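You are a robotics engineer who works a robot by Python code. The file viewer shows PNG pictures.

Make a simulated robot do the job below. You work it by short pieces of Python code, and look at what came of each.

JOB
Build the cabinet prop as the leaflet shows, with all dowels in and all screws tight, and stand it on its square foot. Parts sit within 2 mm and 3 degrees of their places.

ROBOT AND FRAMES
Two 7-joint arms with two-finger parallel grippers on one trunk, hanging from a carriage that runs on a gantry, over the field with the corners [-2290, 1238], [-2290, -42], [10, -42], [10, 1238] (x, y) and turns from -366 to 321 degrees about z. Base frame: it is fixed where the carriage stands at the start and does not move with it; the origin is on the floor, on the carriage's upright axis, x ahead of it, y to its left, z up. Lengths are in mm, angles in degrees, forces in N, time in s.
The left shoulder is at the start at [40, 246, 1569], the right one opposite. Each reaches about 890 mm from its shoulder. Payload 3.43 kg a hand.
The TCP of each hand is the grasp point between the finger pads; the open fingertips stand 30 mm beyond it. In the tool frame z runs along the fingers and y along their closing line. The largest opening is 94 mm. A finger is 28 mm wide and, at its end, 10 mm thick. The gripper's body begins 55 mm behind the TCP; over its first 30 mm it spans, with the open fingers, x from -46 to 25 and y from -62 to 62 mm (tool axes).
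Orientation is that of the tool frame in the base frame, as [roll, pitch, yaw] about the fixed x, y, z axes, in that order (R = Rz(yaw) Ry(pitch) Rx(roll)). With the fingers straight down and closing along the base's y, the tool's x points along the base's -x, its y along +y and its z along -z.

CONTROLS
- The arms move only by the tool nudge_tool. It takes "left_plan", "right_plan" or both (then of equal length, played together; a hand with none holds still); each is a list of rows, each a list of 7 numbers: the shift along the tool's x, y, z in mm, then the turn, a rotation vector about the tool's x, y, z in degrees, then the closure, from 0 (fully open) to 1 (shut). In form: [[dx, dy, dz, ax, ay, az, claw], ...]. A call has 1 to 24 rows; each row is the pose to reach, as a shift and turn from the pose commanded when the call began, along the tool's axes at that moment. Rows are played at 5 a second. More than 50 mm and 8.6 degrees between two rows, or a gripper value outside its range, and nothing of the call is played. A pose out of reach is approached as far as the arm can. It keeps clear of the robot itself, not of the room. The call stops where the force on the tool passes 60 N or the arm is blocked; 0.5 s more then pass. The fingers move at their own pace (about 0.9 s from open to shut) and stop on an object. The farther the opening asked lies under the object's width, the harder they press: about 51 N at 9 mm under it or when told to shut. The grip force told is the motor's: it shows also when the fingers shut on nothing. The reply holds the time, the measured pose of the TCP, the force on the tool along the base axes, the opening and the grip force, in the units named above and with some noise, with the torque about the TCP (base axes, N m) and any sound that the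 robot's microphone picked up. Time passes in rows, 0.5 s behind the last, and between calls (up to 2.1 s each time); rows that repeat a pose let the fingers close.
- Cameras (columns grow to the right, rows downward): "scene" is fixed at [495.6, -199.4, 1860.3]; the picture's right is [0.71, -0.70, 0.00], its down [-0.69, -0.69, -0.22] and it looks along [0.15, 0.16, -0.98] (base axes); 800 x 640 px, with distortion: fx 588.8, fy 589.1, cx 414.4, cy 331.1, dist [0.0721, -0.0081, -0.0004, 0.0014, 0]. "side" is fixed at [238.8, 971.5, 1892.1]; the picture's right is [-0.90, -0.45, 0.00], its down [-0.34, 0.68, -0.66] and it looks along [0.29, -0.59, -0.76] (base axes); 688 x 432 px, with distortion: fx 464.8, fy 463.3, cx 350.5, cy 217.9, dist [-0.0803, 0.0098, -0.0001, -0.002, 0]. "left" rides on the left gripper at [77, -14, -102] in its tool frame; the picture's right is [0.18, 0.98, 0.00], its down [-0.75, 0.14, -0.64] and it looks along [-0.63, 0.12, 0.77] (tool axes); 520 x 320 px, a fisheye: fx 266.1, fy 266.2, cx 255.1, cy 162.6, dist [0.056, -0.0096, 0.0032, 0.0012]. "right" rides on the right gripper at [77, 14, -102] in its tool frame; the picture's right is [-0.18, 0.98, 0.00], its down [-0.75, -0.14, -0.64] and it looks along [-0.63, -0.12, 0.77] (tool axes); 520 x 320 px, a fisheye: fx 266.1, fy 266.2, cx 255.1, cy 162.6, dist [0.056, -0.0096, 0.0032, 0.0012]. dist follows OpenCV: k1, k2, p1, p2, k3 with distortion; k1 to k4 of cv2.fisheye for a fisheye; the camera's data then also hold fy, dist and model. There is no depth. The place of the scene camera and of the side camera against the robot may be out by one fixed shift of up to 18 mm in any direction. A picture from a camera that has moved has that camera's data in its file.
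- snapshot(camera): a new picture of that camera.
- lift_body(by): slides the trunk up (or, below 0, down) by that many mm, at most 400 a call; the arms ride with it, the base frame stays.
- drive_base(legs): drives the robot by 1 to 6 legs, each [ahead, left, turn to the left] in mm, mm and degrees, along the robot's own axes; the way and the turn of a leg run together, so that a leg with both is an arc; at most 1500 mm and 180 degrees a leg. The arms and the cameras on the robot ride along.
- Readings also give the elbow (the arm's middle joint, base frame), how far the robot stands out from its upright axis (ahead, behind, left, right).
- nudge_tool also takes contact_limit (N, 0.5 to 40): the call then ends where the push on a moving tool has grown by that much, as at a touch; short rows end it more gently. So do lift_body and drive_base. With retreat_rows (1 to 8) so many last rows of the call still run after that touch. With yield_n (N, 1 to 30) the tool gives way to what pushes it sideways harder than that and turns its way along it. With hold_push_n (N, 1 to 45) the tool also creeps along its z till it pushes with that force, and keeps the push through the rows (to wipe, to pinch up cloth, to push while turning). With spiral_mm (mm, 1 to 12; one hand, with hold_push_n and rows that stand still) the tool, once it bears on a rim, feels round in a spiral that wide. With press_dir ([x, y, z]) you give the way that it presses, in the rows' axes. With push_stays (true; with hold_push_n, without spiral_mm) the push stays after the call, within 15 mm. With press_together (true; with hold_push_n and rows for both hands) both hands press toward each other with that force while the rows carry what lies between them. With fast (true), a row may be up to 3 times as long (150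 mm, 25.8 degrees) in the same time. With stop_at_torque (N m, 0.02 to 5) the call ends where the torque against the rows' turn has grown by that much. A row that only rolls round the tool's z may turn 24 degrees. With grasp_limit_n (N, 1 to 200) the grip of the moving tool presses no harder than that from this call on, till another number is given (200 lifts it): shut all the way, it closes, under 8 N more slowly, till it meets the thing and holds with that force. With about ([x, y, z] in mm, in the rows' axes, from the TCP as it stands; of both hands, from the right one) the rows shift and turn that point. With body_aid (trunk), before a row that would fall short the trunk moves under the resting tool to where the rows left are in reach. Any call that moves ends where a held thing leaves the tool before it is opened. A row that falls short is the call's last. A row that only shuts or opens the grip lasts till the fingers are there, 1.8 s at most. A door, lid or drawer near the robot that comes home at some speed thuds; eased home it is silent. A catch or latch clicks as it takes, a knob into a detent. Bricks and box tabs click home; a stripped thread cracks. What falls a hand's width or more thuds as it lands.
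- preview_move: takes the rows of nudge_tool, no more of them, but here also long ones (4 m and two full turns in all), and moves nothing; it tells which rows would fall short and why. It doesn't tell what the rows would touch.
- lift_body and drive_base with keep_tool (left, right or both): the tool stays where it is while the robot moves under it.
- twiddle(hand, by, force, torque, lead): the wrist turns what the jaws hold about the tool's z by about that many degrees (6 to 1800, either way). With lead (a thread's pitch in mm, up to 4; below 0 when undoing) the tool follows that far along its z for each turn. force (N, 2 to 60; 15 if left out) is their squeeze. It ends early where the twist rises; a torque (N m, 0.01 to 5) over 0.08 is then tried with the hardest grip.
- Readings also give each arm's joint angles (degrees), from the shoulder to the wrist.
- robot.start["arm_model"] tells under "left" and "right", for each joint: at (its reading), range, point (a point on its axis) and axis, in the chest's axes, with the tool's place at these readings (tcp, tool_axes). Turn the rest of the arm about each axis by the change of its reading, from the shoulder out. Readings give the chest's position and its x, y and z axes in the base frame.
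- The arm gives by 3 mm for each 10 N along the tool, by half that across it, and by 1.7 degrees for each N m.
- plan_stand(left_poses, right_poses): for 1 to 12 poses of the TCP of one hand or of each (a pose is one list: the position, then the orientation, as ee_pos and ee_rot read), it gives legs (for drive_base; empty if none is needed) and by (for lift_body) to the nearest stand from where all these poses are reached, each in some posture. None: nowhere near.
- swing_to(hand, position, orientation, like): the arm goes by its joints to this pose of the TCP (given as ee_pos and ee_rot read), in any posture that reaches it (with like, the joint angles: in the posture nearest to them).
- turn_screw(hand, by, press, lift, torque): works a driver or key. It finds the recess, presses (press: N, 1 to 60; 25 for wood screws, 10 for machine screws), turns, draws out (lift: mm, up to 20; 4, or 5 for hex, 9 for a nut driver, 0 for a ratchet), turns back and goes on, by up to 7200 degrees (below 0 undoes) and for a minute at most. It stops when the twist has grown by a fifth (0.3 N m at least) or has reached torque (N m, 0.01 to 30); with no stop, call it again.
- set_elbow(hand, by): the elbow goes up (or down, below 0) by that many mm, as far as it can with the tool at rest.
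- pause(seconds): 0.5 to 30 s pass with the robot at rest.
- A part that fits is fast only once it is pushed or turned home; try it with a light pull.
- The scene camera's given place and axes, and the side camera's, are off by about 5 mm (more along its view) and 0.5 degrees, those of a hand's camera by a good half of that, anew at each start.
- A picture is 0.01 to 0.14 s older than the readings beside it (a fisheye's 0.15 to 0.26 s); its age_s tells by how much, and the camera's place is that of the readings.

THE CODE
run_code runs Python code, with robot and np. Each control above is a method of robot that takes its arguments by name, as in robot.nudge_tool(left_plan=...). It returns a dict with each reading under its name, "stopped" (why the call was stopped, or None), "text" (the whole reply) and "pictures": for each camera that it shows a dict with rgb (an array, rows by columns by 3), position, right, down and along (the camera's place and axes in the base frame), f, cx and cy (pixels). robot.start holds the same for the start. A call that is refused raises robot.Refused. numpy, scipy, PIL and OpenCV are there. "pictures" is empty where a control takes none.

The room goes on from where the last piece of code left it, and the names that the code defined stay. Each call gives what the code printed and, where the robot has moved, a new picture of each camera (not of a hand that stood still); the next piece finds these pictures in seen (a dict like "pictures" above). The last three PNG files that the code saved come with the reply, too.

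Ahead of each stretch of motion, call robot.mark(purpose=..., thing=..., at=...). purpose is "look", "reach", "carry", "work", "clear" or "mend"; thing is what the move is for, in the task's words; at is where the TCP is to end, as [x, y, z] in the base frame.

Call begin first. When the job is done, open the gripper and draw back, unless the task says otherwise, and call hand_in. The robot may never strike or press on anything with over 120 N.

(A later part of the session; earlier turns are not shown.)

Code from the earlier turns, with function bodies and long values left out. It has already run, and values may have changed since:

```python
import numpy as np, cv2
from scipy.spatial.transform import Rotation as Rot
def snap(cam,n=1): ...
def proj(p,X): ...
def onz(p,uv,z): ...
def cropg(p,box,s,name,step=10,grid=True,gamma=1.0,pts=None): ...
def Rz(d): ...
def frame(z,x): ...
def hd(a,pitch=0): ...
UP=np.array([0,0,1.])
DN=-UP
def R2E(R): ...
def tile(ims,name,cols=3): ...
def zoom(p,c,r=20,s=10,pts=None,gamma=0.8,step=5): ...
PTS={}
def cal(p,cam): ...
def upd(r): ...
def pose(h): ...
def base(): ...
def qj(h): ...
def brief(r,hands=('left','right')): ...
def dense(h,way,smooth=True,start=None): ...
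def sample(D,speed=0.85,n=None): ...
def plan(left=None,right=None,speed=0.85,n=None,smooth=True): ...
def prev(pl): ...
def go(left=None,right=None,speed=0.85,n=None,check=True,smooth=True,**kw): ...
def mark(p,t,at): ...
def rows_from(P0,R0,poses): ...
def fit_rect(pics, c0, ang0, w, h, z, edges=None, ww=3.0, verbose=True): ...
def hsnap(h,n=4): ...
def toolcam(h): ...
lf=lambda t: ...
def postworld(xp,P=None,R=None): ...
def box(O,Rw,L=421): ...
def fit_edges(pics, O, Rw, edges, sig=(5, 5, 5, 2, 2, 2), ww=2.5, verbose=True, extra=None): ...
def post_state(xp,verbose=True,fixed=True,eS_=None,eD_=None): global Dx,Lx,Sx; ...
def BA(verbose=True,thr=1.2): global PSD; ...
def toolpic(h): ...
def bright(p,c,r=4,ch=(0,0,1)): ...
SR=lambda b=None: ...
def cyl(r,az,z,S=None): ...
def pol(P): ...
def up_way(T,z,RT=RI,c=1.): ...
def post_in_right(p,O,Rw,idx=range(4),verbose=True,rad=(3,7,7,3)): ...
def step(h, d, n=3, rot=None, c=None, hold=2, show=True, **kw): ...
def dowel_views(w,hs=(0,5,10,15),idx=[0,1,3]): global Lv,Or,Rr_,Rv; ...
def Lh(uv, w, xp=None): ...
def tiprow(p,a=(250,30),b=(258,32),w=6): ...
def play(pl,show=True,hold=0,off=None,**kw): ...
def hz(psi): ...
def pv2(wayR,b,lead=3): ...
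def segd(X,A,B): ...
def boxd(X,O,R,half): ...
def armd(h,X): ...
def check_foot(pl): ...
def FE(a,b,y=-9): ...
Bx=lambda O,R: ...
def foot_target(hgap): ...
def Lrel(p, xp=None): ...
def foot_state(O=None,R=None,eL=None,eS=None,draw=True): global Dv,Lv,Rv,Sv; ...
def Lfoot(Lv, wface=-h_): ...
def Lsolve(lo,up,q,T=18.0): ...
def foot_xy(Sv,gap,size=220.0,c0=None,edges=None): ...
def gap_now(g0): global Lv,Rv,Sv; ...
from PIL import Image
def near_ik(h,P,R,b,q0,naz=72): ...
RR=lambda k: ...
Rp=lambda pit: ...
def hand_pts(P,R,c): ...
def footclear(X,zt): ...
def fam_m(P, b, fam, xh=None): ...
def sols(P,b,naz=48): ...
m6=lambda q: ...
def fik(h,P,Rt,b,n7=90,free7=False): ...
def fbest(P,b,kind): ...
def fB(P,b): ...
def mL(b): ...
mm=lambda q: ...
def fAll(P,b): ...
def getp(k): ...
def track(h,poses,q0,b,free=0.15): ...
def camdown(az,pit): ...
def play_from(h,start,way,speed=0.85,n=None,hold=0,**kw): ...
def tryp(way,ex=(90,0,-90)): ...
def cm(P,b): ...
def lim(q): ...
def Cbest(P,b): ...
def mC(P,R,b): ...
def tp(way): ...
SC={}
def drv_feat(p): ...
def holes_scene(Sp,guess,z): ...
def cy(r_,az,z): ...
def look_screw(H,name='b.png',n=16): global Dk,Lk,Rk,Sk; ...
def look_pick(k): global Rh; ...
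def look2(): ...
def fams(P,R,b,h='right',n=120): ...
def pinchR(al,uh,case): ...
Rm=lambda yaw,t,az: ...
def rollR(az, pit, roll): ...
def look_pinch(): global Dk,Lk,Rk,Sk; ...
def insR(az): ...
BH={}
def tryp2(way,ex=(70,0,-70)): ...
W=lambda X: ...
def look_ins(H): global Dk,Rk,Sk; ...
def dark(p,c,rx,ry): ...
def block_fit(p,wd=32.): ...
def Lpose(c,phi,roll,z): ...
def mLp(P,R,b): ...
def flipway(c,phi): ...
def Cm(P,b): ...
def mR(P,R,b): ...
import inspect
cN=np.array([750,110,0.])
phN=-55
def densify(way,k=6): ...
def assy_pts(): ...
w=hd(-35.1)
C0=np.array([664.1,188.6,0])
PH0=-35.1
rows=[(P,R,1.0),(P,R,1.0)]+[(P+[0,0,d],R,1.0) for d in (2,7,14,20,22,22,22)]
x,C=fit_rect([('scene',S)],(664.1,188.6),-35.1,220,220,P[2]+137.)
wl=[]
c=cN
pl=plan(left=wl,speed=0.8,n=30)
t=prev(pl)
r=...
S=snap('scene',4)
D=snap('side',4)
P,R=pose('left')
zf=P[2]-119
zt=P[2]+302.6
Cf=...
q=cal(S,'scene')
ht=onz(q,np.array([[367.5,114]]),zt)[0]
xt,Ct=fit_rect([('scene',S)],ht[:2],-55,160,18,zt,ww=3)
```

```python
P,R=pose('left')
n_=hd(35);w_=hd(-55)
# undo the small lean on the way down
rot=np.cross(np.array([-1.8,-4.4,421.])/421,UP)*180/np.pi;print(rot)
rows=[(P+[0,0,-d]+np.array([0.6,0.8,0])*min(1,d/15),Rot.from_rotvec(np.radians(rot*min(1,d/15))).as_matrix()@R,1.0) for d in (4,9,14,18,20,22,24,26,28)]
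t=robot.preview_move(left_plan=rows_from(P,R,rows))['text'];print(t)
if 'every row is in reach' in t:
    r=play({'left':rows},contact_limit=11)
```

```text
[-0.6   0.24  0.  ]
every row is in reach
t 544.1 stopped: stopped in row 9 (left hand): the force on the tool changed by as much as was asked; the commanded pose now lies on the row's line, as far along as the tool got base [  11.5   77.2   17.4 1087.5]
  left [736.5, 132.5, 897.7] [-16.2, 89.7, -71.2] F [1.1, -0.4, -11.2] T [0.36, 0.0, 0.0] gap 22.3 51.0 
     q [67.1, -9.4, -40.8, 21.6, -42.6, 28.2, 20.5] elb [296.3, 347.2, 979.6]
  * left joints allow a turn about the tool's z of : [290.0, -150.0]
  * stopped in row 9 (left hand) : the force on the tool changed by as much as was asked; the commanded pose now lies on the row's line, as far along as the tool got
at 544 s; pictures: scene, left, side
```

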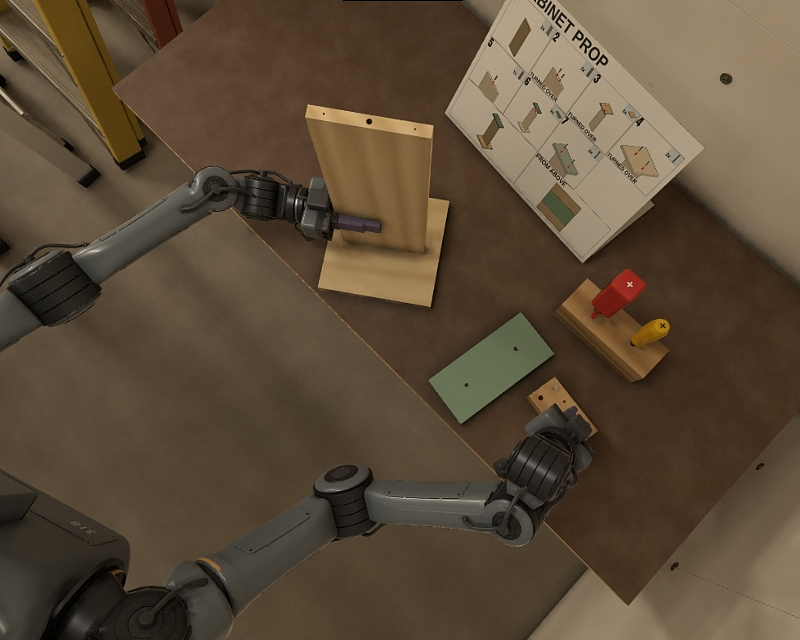

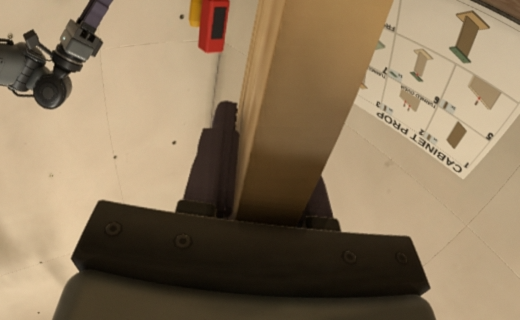

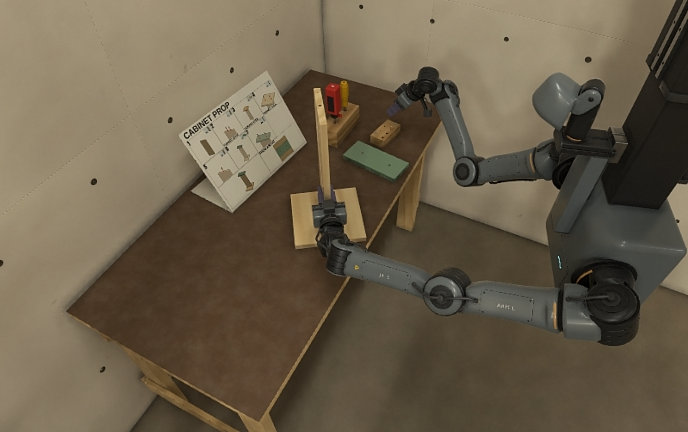

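```python
P,R=pose('left');b=base();w_=hd(-55)
def Lrest(l=(400,330),dz=-130,az=-15,pit=-5):
    return np.r_[(Rz(b[2])@np.array([l[0],l[1],0]))[:2]+b[:2],b[3]+dz],camdown(az,pit)
for args in [((420,300),-150,-10,-5),((440,280),-170,-15,0),((470,260),-170,-20,0)]:
    Pe,Re=Lrest(*args)
    wy=[(P,R),(P-50*w_+[0,0,2],R),(P-110*w_+[0,0,10],R),(Pe,Re)]
    o=track('left',densify(wy,3),qj('left'),b)
    print(np.round(Pe));print(np.round(np.array(o,float)[::2]))
```

```text
[323. 489. 938.]
[[ 67.  -9. -40.  23. -43.  27.  20.  14. 297. 348. 978.]
 [ 59.  -1. -38.  40. -44.  21.  24.  22. 273. 388. 935.]
 [ 55.   5. -37.  52. -45.  19.  28.  28. 251. 420. 912.]
 [ 52.  11. -36.  61. -45.  18.  32.  34. 229. 451. 898.]
 [  0.  27.   8. 127. -47. -11.  48.  17. -40. 484. 788.]]
[348. 476. 918.]
[[ 67.  -9. -40.  23. -43.  27.  20.  14. 297. 348. 978.]
 [ 59.  -1. -38.  40. -44.  21.  24.  22. 273. 388. 935.]
 [ 55.   5. -37.  52. -45.  19.  28.  28. 251. 420. 912.]
 [ 52.  11. -36.  61. -45.  18.  32.  34. 229. 451. 898.]
 [  2.  25.   5. 121. -46.  -5.  42.  23. -28. 474. 782.]]
[382. 466. 918.]
[[ 67.  -9. -40.  23. -43.  27.  20.  14. 297. 348. 978.]
 [ 59.  -1. -38.  40. -44.  21.  24.  22. 273. 388. 935.]
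 [ 55.   5. -37.  52. -45.  19.  28.  28. 251. 420. 912.]
 [ 52.  11. -36.  61. -45.  18.  32.  34. 229. 451. 898.]
 [  7.  26.   1. 116. -47.  -3.  42.  28.  -2. 487. 790.]]
at 544 s; pictures: none, as the robot has not moved
```

```python
P,R=pose('left')
Pe,Re=Lrest((470,260),-170,-20,0)
mark('clear','cabinet prop',Pe)
P1=P+[0,0,-1.5]
pl=sample({'left':dense('left',[(P1-55*w_+[0,0,2],R,0.5),(P1-120*w_+[0,0,10],R,0.5),(Pe,Re,0.5)],True,start=(P1,R))},0.8,None)['left']
rows=[(P1,R,1.0),(P1,R,0.5)]+[(a,b_,0.5) for a,b_,c in pl]
print(len(rows));t=robot.preview_move(left_plan=rows_from(P,R,rows))['text'];print(t)
if 'every row is in reach' in t: r=play({'left':rows})
```

```text
16
every row is in reach
t 549.1 stopped: None base [  11.4   77.2   17.4 1087.7]
  left [382.1, 467.0, 915.5] [-156.1, 89.6, -176.5] F [0.3, -0.3, -0.6] T [-0.01, -0.02, -0.03] gap 47.6 0.0 
     q [-13.4, 28.9, 21.4, 128.8, -44.4, 0.2, 46.4] elb [-115.0, 482.3, 796.6]
  * left joints allow a turn about the tool's z of : [230.0, -130.0]
at 549 s; pictures: scene, left, side
```

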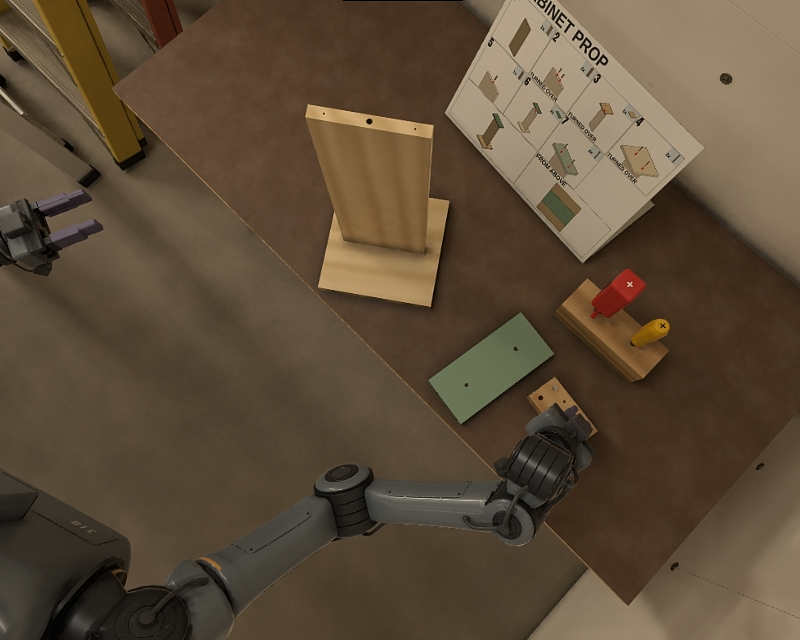

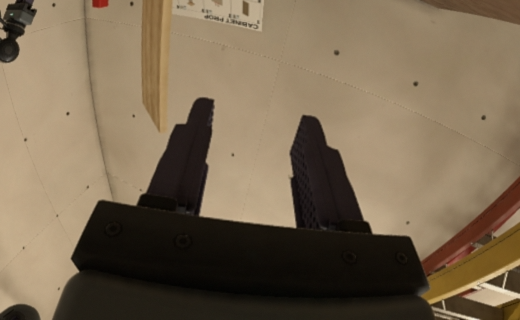

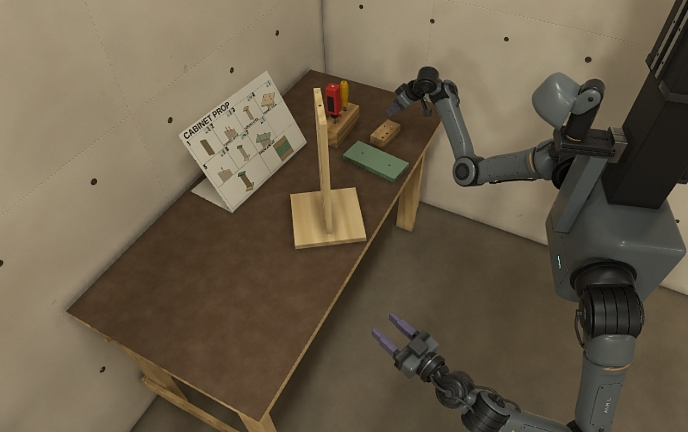

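```python
S=snap('scene',8);D=snap('side',8);Rh=hsnap('right',4)
S_stand,D_stand=S,D
xf,Cf=fit_rect([('scene',S),('side',D)],(750,110),-55,220,220,777.6,edges=[{0:(0.05,0.95),1:(0.05,0.95),3:(0.4,0.95)},{2:(0.05,0.95),0:(0.1,0.9),3:(0.05,0.95)}],ww=4)
q=cal(S,'scene');qd=cal(D,'side')
for zt in (1196,1198,1200):
    ht=onz(q,np.array([[369.3,121.3]]),zt)[0];print('top hole',ht)
    xt,Ct=fit_rect([('scene',S)],ht[:2],-55,160,18,zt,ww=3)
tile([cropg(S,(295,95,445,145),6,None,pts=proj(q,Ct)),cropg(D,(300,80,345,125),10,None,pts=proj(qd,Ct))],'a.png',1)
qr=cal(Rh,'right')
Image.fromarray(cropg(Rh,(130,20,390,220),4,None,pts=proj(qr,[[730,-366,809],[770,-311.5,805],[725.2,-396,805]]))).save('b.png')
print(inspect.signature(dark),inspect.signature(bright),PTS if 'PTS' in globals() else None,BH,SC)
```

```text
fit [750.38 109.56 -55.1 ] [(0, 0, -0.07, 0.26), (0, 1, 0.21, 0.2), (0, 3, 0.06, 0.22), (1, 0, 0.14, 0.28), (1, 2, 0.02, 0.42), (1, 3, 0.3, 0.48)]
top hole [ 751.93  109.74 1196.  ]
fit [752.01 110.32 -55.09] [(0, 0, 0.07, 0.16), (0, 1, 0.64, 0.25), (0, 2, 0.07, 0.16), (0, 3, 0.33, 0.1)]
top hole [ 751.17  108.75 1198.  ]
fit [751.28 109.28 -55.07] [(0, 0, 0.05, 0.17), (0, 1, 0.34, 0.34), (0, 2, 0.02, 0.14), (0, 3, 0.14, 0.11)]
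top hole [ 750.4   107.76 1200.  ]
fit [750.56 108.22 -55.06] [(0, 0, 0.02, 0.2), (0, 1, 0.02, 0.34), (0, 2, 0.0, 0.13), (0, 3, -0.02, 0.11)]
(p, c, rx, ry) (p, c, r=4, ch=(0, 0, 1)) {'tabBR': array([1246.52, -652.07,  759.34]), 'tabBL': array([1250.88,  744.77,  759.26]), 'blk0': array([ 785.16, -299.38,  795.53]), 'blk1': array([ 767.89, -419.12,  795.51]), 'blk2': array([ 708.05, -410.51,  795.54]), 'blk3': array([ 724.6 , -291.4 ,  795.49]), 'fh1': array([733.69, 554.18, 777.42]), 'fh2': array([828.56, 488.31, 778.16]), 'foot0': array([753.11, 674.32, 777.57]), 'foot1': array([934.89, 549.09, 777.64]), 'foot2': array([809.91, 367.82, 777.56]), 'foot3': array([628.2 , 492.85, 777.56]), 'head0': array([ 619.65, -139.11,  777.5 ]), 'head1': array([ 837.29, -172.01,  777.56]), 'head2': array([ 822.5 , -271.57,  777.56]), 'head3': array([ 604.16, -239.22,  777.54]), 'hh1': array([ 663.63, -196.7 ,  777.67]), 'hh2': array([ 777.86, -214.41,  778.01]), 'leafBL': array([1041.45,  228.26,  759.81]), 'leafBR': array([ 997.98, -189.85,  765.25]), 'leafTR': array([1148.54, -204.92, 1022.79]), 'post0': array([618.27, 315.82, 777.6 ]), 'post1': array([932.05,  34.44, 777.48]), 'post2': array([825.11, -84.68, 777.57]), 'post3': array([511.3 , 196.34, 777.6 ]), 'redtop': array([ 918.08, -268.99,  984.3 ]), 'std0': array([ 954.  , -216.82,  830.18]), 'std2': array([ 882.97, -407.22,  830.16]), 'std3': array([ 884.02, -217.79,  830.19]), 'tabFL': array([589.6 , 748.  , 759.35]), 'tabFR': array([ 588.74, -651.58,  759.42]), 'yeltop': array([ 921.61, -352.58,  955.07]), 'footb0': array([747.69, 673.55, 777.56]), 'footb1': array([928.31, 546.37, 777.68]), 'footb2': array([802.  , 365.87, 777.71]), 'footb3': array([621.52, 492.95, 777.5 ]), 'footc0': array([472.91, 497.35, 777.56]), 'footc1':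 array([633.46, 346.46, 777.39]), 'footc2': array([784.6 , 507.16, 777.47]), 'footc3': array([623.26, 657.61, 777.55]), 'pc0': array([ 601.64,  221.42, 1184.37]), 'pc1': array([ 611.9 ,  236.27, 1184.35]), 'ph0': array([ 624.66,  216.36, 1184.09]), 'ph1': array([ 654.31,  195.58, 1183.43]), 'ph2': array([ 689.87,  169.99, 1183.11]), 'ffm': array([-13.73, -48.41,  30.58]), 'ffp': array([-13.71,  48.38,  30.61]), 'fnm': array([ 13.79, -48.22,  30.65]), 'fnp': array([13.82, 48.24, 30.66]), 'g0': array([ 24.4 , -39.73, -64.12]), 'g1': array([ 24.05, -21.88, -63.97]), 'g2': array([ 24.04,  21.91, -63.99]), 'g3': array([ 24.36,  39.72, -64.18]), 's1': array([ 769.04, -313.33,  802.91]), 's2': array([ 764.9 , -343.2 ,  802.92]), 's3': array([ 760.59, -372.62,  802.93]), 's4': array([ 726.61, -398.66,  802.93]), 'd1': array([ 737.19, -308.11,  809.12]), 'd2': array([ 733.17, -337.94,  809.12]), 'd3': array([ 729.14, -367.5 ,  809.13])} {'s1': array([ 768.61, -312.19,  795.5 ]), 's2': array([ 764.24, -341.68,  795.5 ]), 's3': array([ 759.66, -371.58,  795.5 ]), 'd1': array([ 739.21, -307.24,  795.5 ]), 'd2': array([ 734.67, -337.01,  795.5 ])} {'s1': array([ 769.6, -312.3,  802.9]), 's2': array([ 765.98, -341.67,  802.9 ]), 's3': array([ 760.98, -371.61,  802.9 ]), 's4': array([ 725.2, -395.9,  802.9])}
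at 549 s; pictures: a.png, b.png
```

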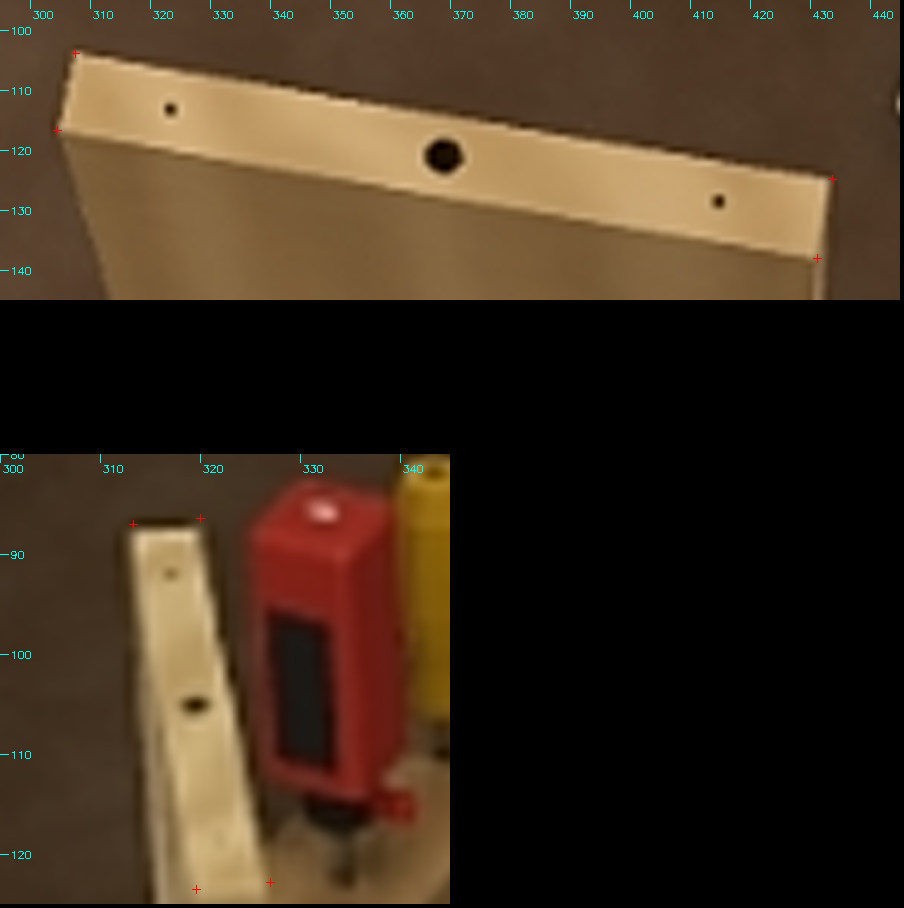

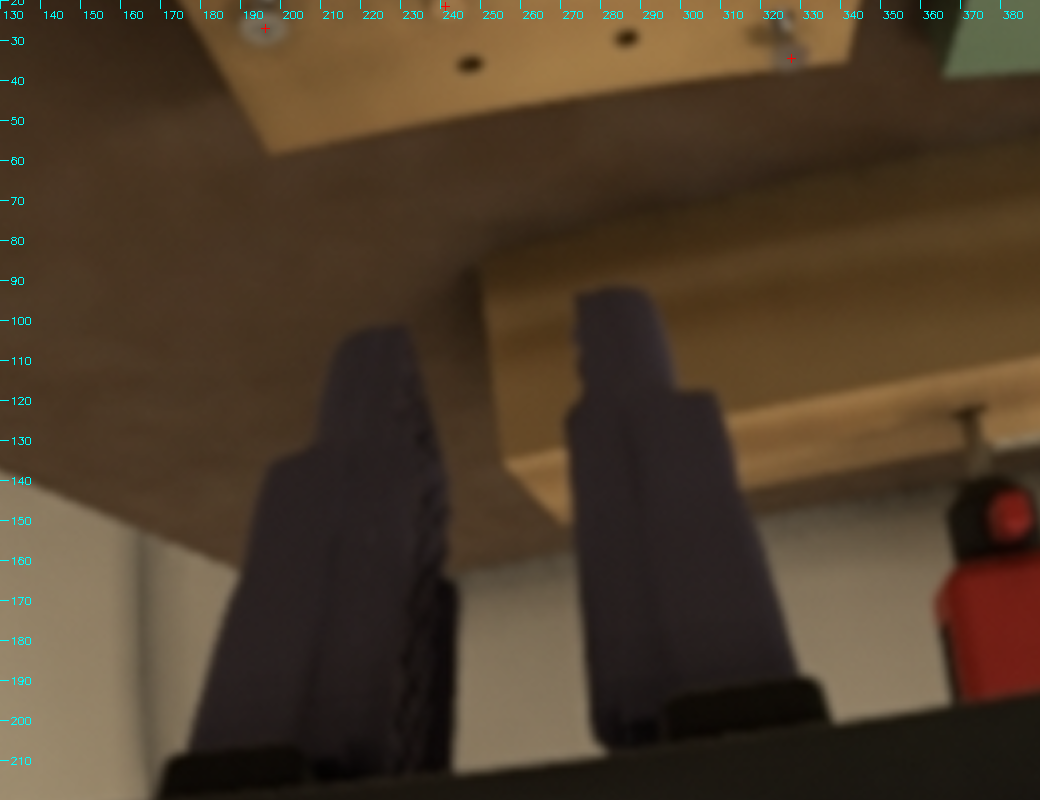

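```python
b=base()
HT=np.array([751.2,109.4,1197.6]);PHI=-55.1
print('pick')
for cz in (1100,1150,1200,1250,1300,1350):
    print(cz,[ (yaw,mC(np.array([730,-366,831.]),frame(DN,hd(yaw)),(b[0],b[1],b[2],cz)),mC(np.array([730,-366,880.]),frame(DN,hd(yaw)),(b[0],b[1],b[2],cz))) for yaw in (172,)])
print('insert')
for cz in (1350,1400,1450,1500,1550,1600):
    print(cz,[ (yaw,[mC(HT+[0,0,h],frame(DN,hd(yaw)),(b[0],b[1],b[2],cz)) for h in (70,40,0)]) for yaw in (125,172,215)])
```

```text
pick
1100 [(172, 12, 6)]
1150 [(172, 20, 12)]
1200 [(172, 26, 21)]
1250 [(172, 29, 26)]
1300 [(172, -1, 29)]
1350 [(172, -1, -1)]
insert
1350 [(125, [5, 7, 10]), (172, [6, 6, 9]), (215, [5, 7, 10])]
1400 [(125, [8, 11, 14]), (172, [9, 11, 13]), (215, [8, 11, 14])]
1450 [(125, [12, 14, 18]), (172, [13, 14, 17]), (215, [12, 14, 18])]
1500 [(125, [16, 19, 21]), (172, [16, 18, 21]), (215, [16, 19, 21])]
1550 [(125, [20, 21, 20]), (172, [20, 21, 20]), (215, [20, 21, 20])]
1600 [(125, [21, 18, -1]), (172, [20, 18, -1]), (215, [21, 18, -1])]
at 549 s; pictures: none, as the robot has not moved
```

```python
mark('reach','dowel for the top of the post',[730,-366,831])
r=upd(robot.lift_body(by=140,keep_tool='right'));brief(r,['right'])
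RD=frame(DN,hd(172))
r=go(right=[(np.array([730,-366.3,858.]),RD,0.8)],hold=2)
Rh=hsnap('right',4);qr=cal(Rh,'right')
Image.fromarray(cropg(Rh,(180,20,340,150),6,None,pts=proj(qr,[[730,-366,809],[730,-366,795.5],[770,-311.5,805],[725.2,-396,805]]))).save('b.png')
print(Rh['P'],R2E(Rh['R']))
```

```text
t 551.8 stopped: None base [  11.4   77.3   17.4 1227.4]
  right [719.9, -363.4, 899.5] [-180.0, 35.9, 171.6] F [0.8, -0.4, -1.0] T [-0.03, -0.01, -0.01] gap 20.5 0.0 
     q [22.5, 22.6, 41.0, 80.9, -46.8, -73.0, 29.7] elb [298.9, -243.3, 956.1]
t 553.6 stopped: None base [  11.4   77.3   17.4 1227.4]
  right [729.7, -365.3, 859.1] [179.7, -0.3, 171.9] F [0.0, -0.1, -0.2] T [-0.02, 0.0, -0.02] gap 18.7 0.0 
     q [49.2, 33.5, 27.3, 34.5, -37.4, -92.3, 20.8] elb [397.1, -265.9, 1068.8]
  * left_mean force : [0.09, -0.32, 0.17]
  * right_mean force : [0.36, -0.13, -0.39]
  * right joints allow a turn about the tool's z of : [230.0, -210.0]
[ 729.7 -365.3  859.1] [179.7, -0.29999999999999405, 171.9]
at 554 s; pictures: scene, right, left, side, b.png
```

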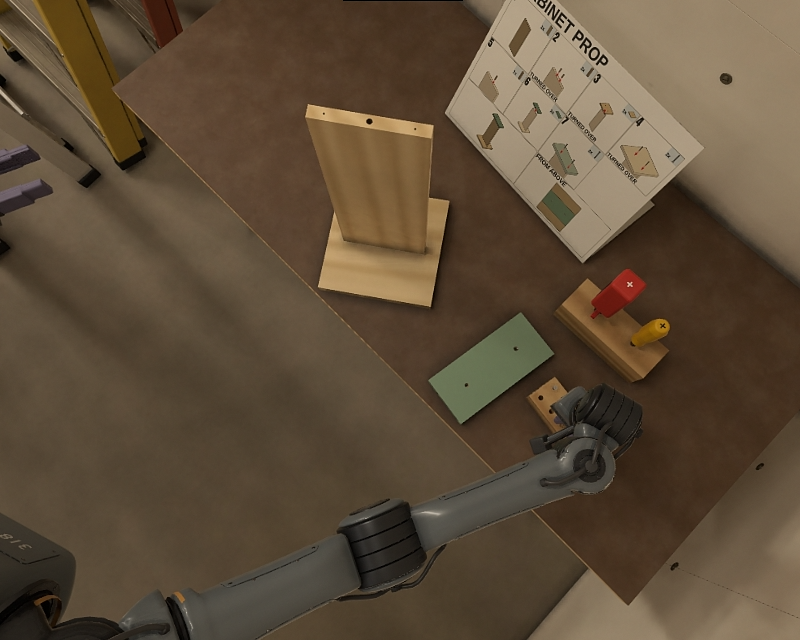

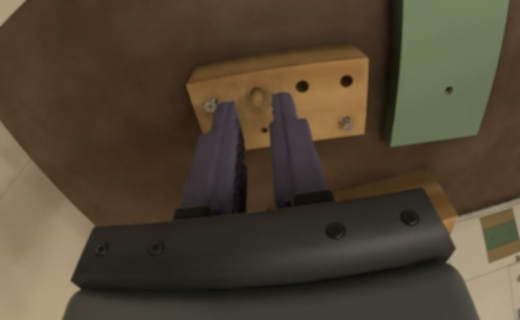

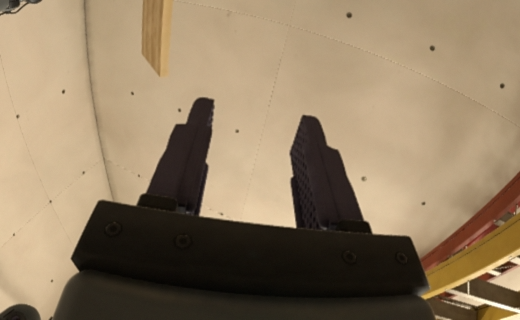

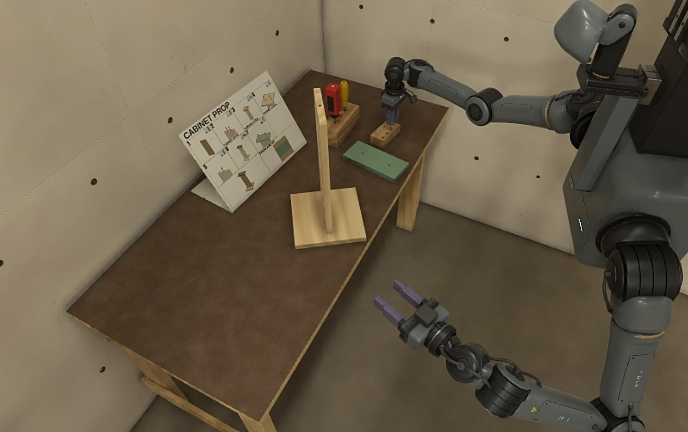

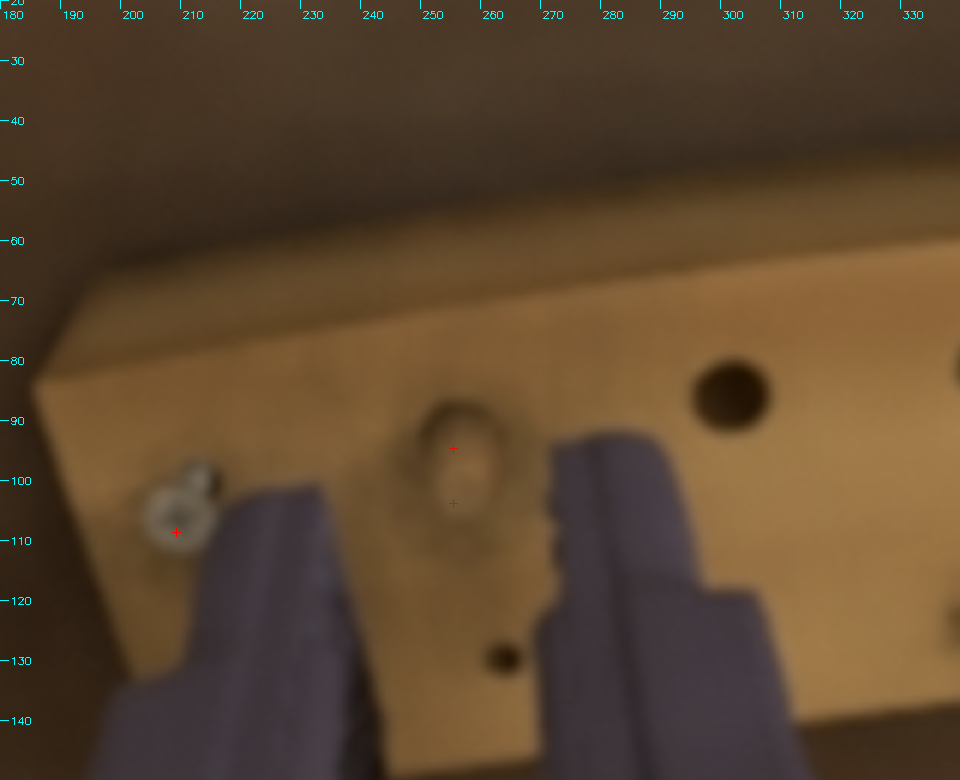

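```python
X=onz(qr,np.array([[256.3,92.7],[301.8,86.0],[264,129.8]]),795.5);print(X, onz(qr,np.array([[257,100.3]]),809),onz(qr,np.array([[209.8,106]]),804))
u=hd(-8.5);v=hd(81.5)
est=np.array([X[0],X[1]-30*v,X[2]-30*u]);print(est)
d3=est.mean(0);P,R=pose('right')
Pg=np.r_[d3[:2],831.]
print(Pg-P)
rows=[(P+(Pg-P)*np.array([min(1,k*1.6),min(1,k*1.6),k]),RD,0.8) for k in (0.15,0.42,0.72,0.93,1,1)]
r=play({'right':rows})
Rh=hsnap('right',3);qr=cal(Rh,'right')
Image.fromarray(cropg(Rh,(180,40,340,170),6,None,pts=proj(qr,[np.r_[d3[:2],809],Rh['P']+Rh['R']@[0,0,22]]))).save('b.png')
```

```text
[[ 728.87 -365.02  795.5 ]
 [ 733.56 -335.07  795.5 ]
 [ 758.38 -369.15  795.5 ]] [[ 727.98 -364.37  809.  ]] [[ 723.96 -395.26  804.  ]]
[[ 728.87 -365.02  795.5 ]
 [ 729.13 -364.74  795.5 ]
 [ 728.71 -364.72  795.5 ]]
[ -0.8    0.48 -28.1 ]
t 554.9 stopped: None base [  11.4   77.2   17.4 1227.4]
  right [729.6, -366.9, 831.7] [-180.0, 0.2, 171.8] F [0.2, 1.4, 0.7] T [0.0, 0.02, -0.02] gap 18.7 0.1 
     q [48.4, 33.9, 24.4, 31.2, -34.5, -87.1, 19.1] elb [395.1, -269.4, 1065.2]
  * right joints allow a turn about the tool's z of : [230.0, -200.0]
at 555 s; pictures: scene, right, side, b.png
```

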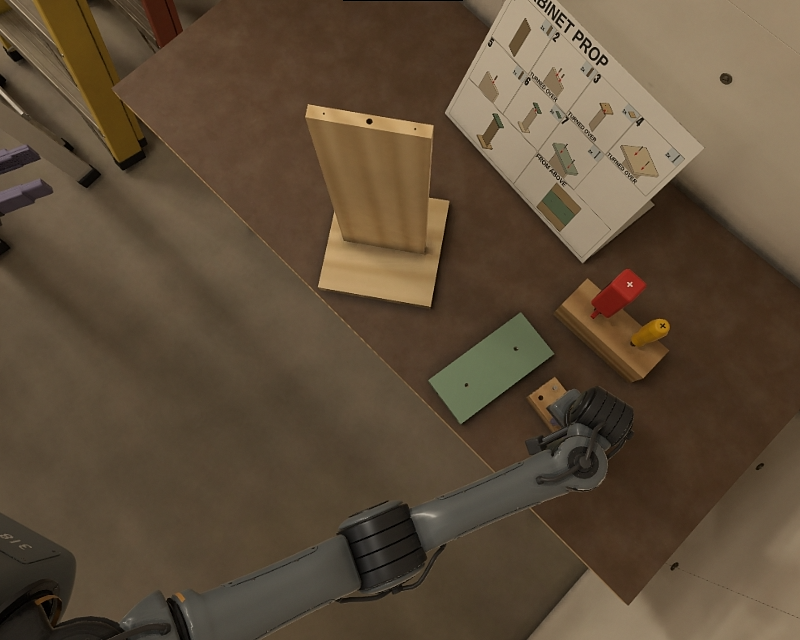

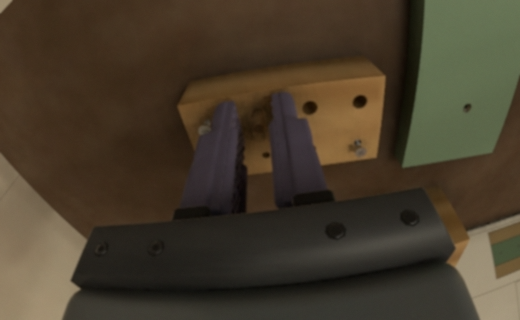

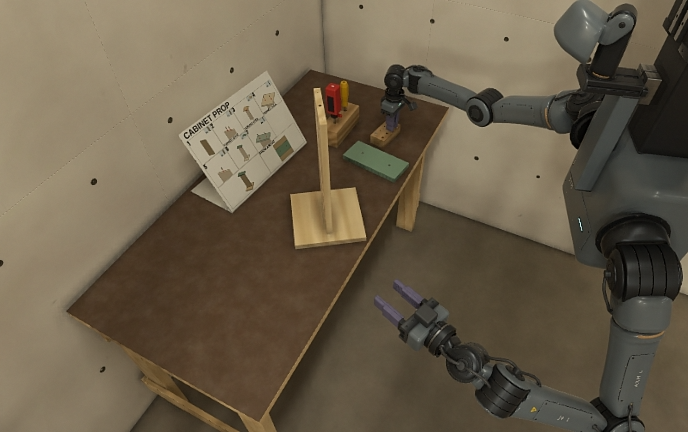

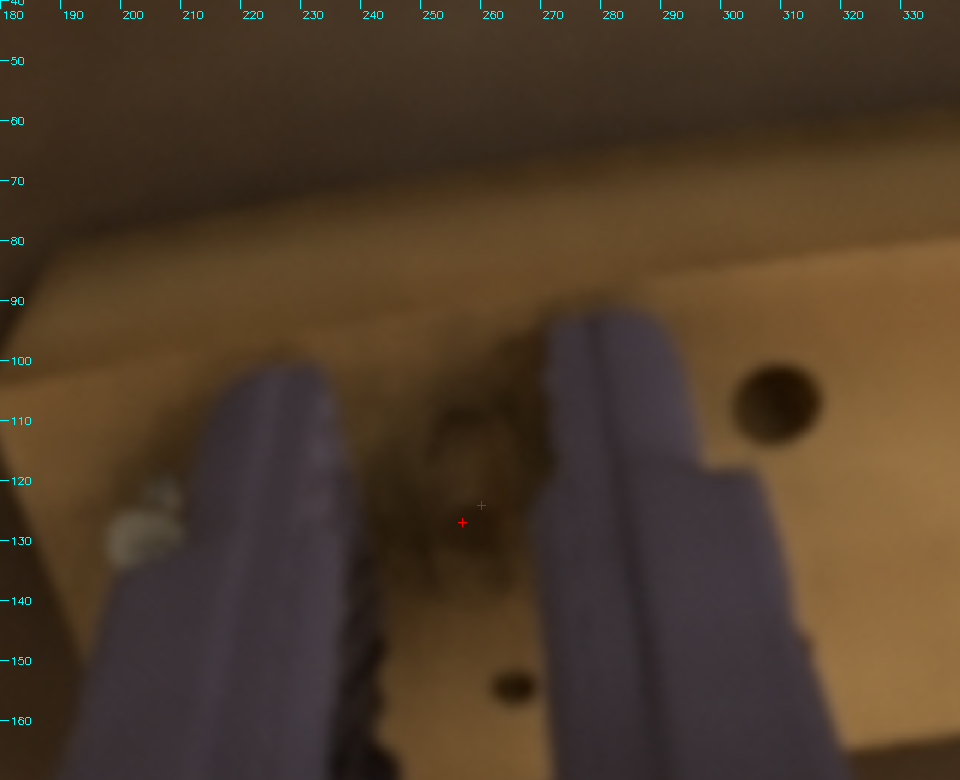

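```python
X=onz(qr,np.array([[309.6,107.3],[265.5,154.6]]),795.5)
est=np.array([X[0]-30*v,X[1]-30*u]);P,R=pose('right');dd=est.mean(0)-Rh['P'];dd[2]=0;print(est,dd)
P1=P+dd
rows=[(P1,R,0.8),(P1,R,1.0)]+[(P1+[0,0,d],R,1.0) for d in (0,3,10,20,30,38,42,42)]
mark('carry','dowel for the top of the post',[751,109,1249])
r=play({'right':rows})
Rh=hsnap('right',4);qr=cal(Rh,'right')
Image.fromarray(cropg(Rh,(180,40,340,170),6,None,pts=proj(qr,[Rh['P']+Rh['R']@[0,0,22],Rh['P']+Rh['R']@[0,0,51]]))).save('b.png')
```

```text
[[ 730.59 -366.51  795.5 ]
 [ 730.24 -366.81  795.5 ]] [0.81 0.24 0.  ]
t 557.4 stopped: None base [  11.4   77.2   17.4 1227.4]
  right [730.4, -366.4, 873.5] [-179.9, 0.2, 171.8] F [0.3, 0.0, -0.5] T [-0.02, -0.01, 0.0] gap 6.0 50.7 
     q [49.0, 32.8, 29.1, 37.7, -38.9, -95.1, 21.8] elb [396.9, -264.1, 1064.3]
  * right joints allow a turn about the tool's z of : [240.0, -210.0]
at 557 s; pictures: scene, right, side, b.png
```

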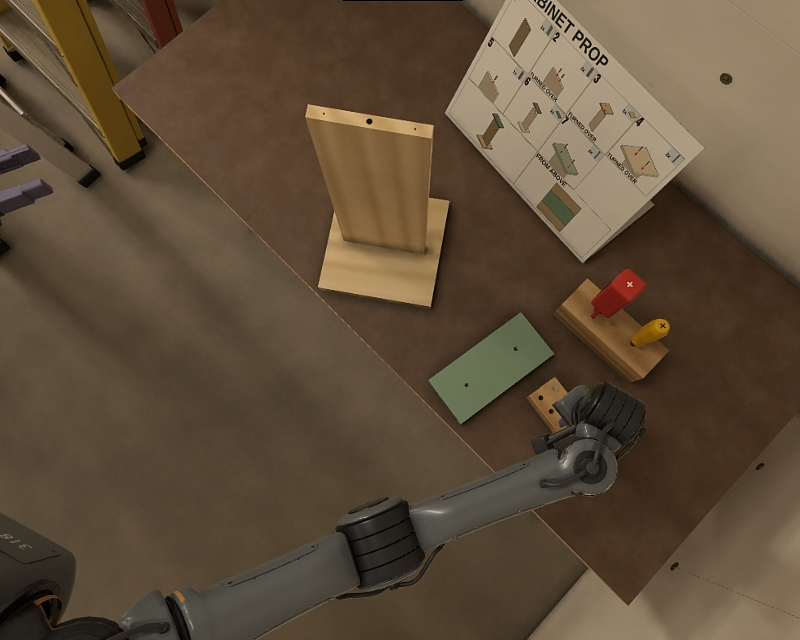

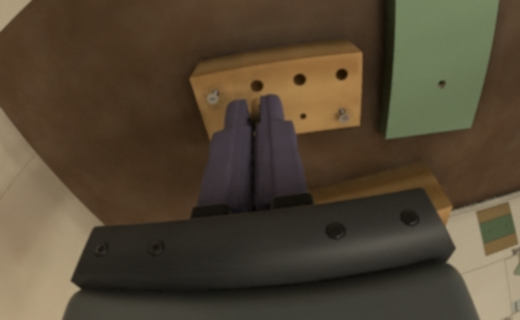

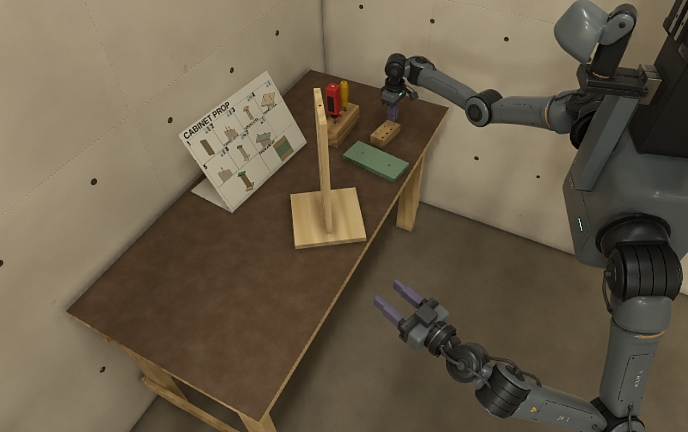

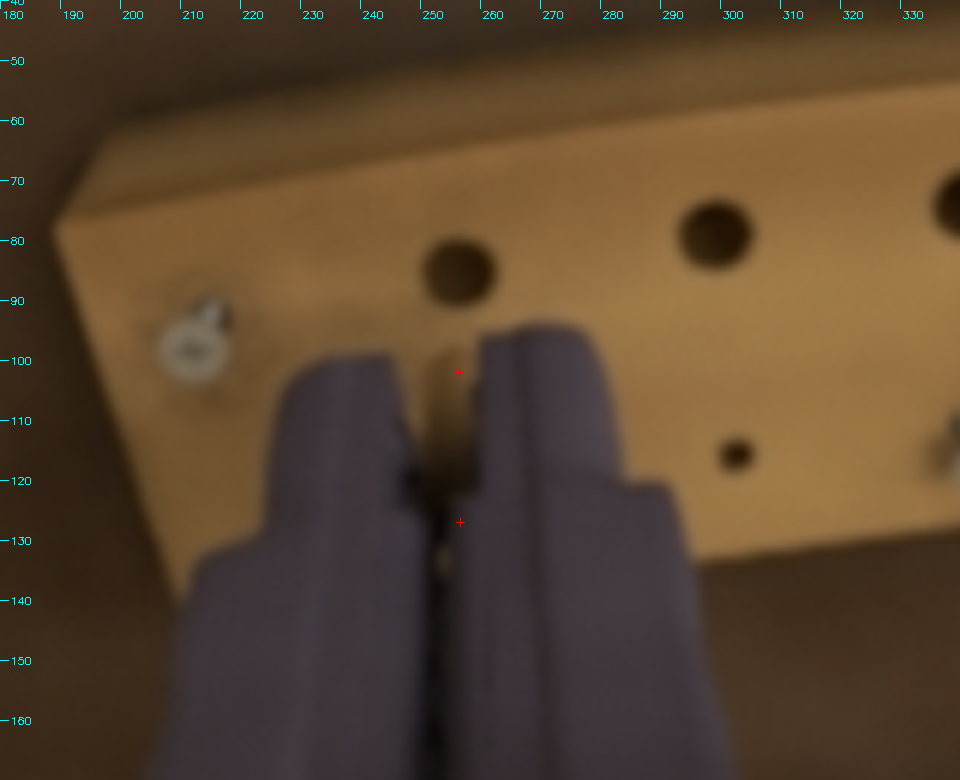

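```python
Rd0=pose('right')[1]
r=upd(robot.lift_body(by=270));brief(r,['right'])
print(pol(pose('right')[0]),pol(HT))
wy=[(cyl(662,-5,1235),RD,1.0),(cyl(674,12,1278),RD,1.0),(HT+[0,0,62],RD,1.0)]
pl=plan(right=wy,speed=0.8);print(len(pl['right']),prev(pl))
for P_,R_,c in pl['right']: print(np.round(P_))
```

```text
t 561.2 stopped: None base [  11.4   77.2   17.4 1495.4]
  right [730.4, -365.9, 1142.9] [-179.9, 0.2, 171.8] F [0.0, 0.3, 0.1] T [-0.01, 0.03, -0.03] gap 6.0 51.2 
     q [49.3, 33.0, 29.0, 37.3, -40.0, -95.1, 22.7] elb [397.8, -263.1, 1334.4]
(np.float64(645.8761295904158), np.float64(-19.926855895194045)) (np.float64(677.8680850506802), np.float64(22.11294705743768))
15 every row is in reach
[ 736. -355. 1152.]
[ 748. -331. 1169.]
[ 761. -301. 1189.]
[ 773. -268. 1207.]
[ 780. -234. 1224.]
[ 783. -198. 1237.]
[ 783. -161. 1249.]
[ 783. -123. 1260.]
[ 783.  -85. 1269.]
[ 783.  -47. 1275.]
[ 782.   -8. 1278.]
[ 778.   30. 1276.]
[ 767.   67. 1270.]
[ 757.   95. 1264.]
[ 751.  109. 1260.]
at 561 s; pictures: scene, right, left, side
```

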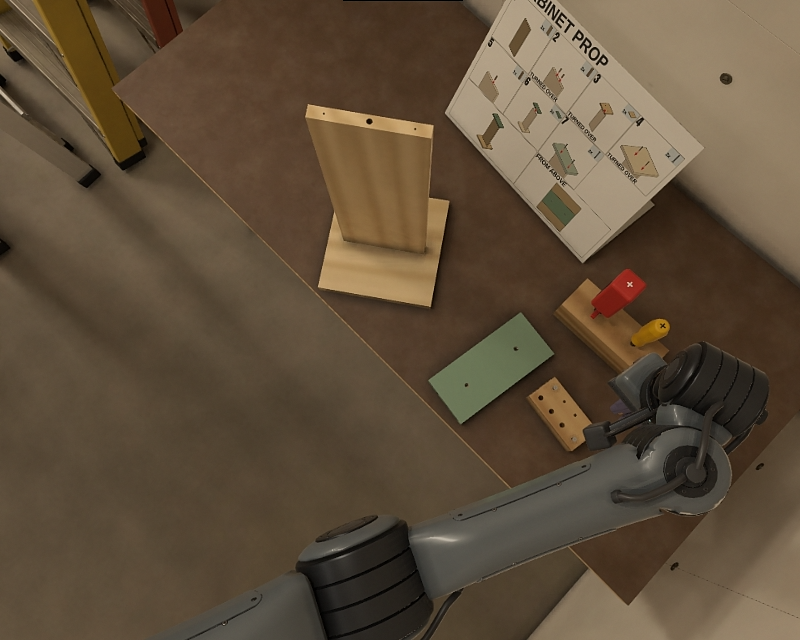

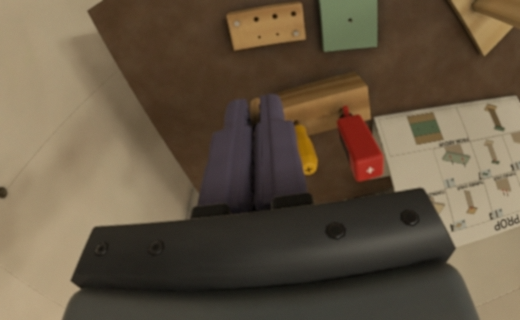

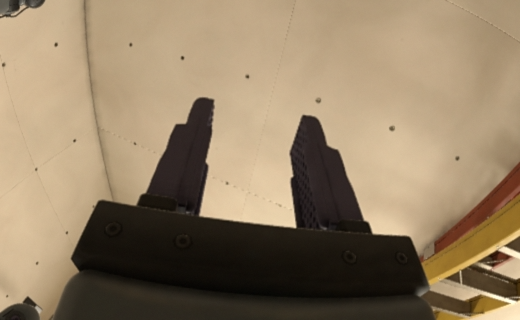

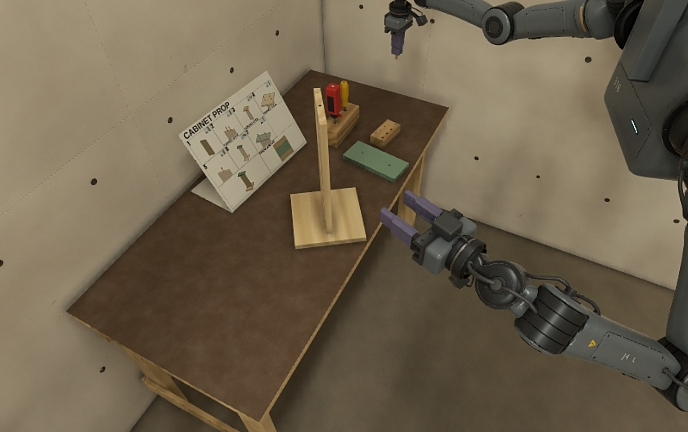

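```python
r=play(pl,hold=2)
def look_dowel():
    global Rh,Sk,Dk
    Rh=hsnap('right',6);Sk=snap('scene',4);Dk=snap('side',4)
    tip=Rh['P']+Rh['R']@[0,0,51];top=Rh['P']+Rh['R']@[0,0,31]
    print('P',Rh['P'],R2E(Rh['R']),'tip-HT',tip-HT)
    ims=[]
    for p,cam,rr,s in ((Rh,'right',30,8),(Sk,'scene',20,12),(Dk,'side',15,16)):
        q=cal(p,cam);uv=proj(q,[HT,tip,top]);print(cam,np.round(uv,1).tolist())
        ims.append(zoom(p,(uv[0]+uv[1])/2,rr,s,pts=uv))
    tile(ims,'b.png',3)
look_dowel()
```

```text
t 564.8 stopped: None base [  11.4   77.2   17.4 1497.6]
  right [749.1, 109.7, 1258.0] [-179.9, 0.2, 172.4] F [0.6, -0.4, -0.3] T [0.03, 0.02, -0.01] gap 6.0 51.3 
     q [66.4, -3.8, 3.9, 37.5, -21.6, -104.6, 48.0] elb [423.0, -27.8, 1390.9]
  * left_mean force : [0.31, -0.13, 0.03]
  * right_mean force : [0.23, 0.16, 0.0]
  * right joints allow a turn about the tool's z of : [180.0, -240.0]
P [ 749.1  109.7 1258. ] [-179.9, 0.2000000000000003, 172.4] tip-HT [-1.94  0.19  9.4 ]
right [[256.9, 98.4], [256.3, 102.4], [256.4, 118.7]]
scene [[369.0, 121.1], [367.2, 117.7], [365.9, 108.1]]
side [[319.4, 105.0], [319.9, 102.2], [319.5, 95.5]]
at 565 s; pictures: scene, right, side, b.png
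```

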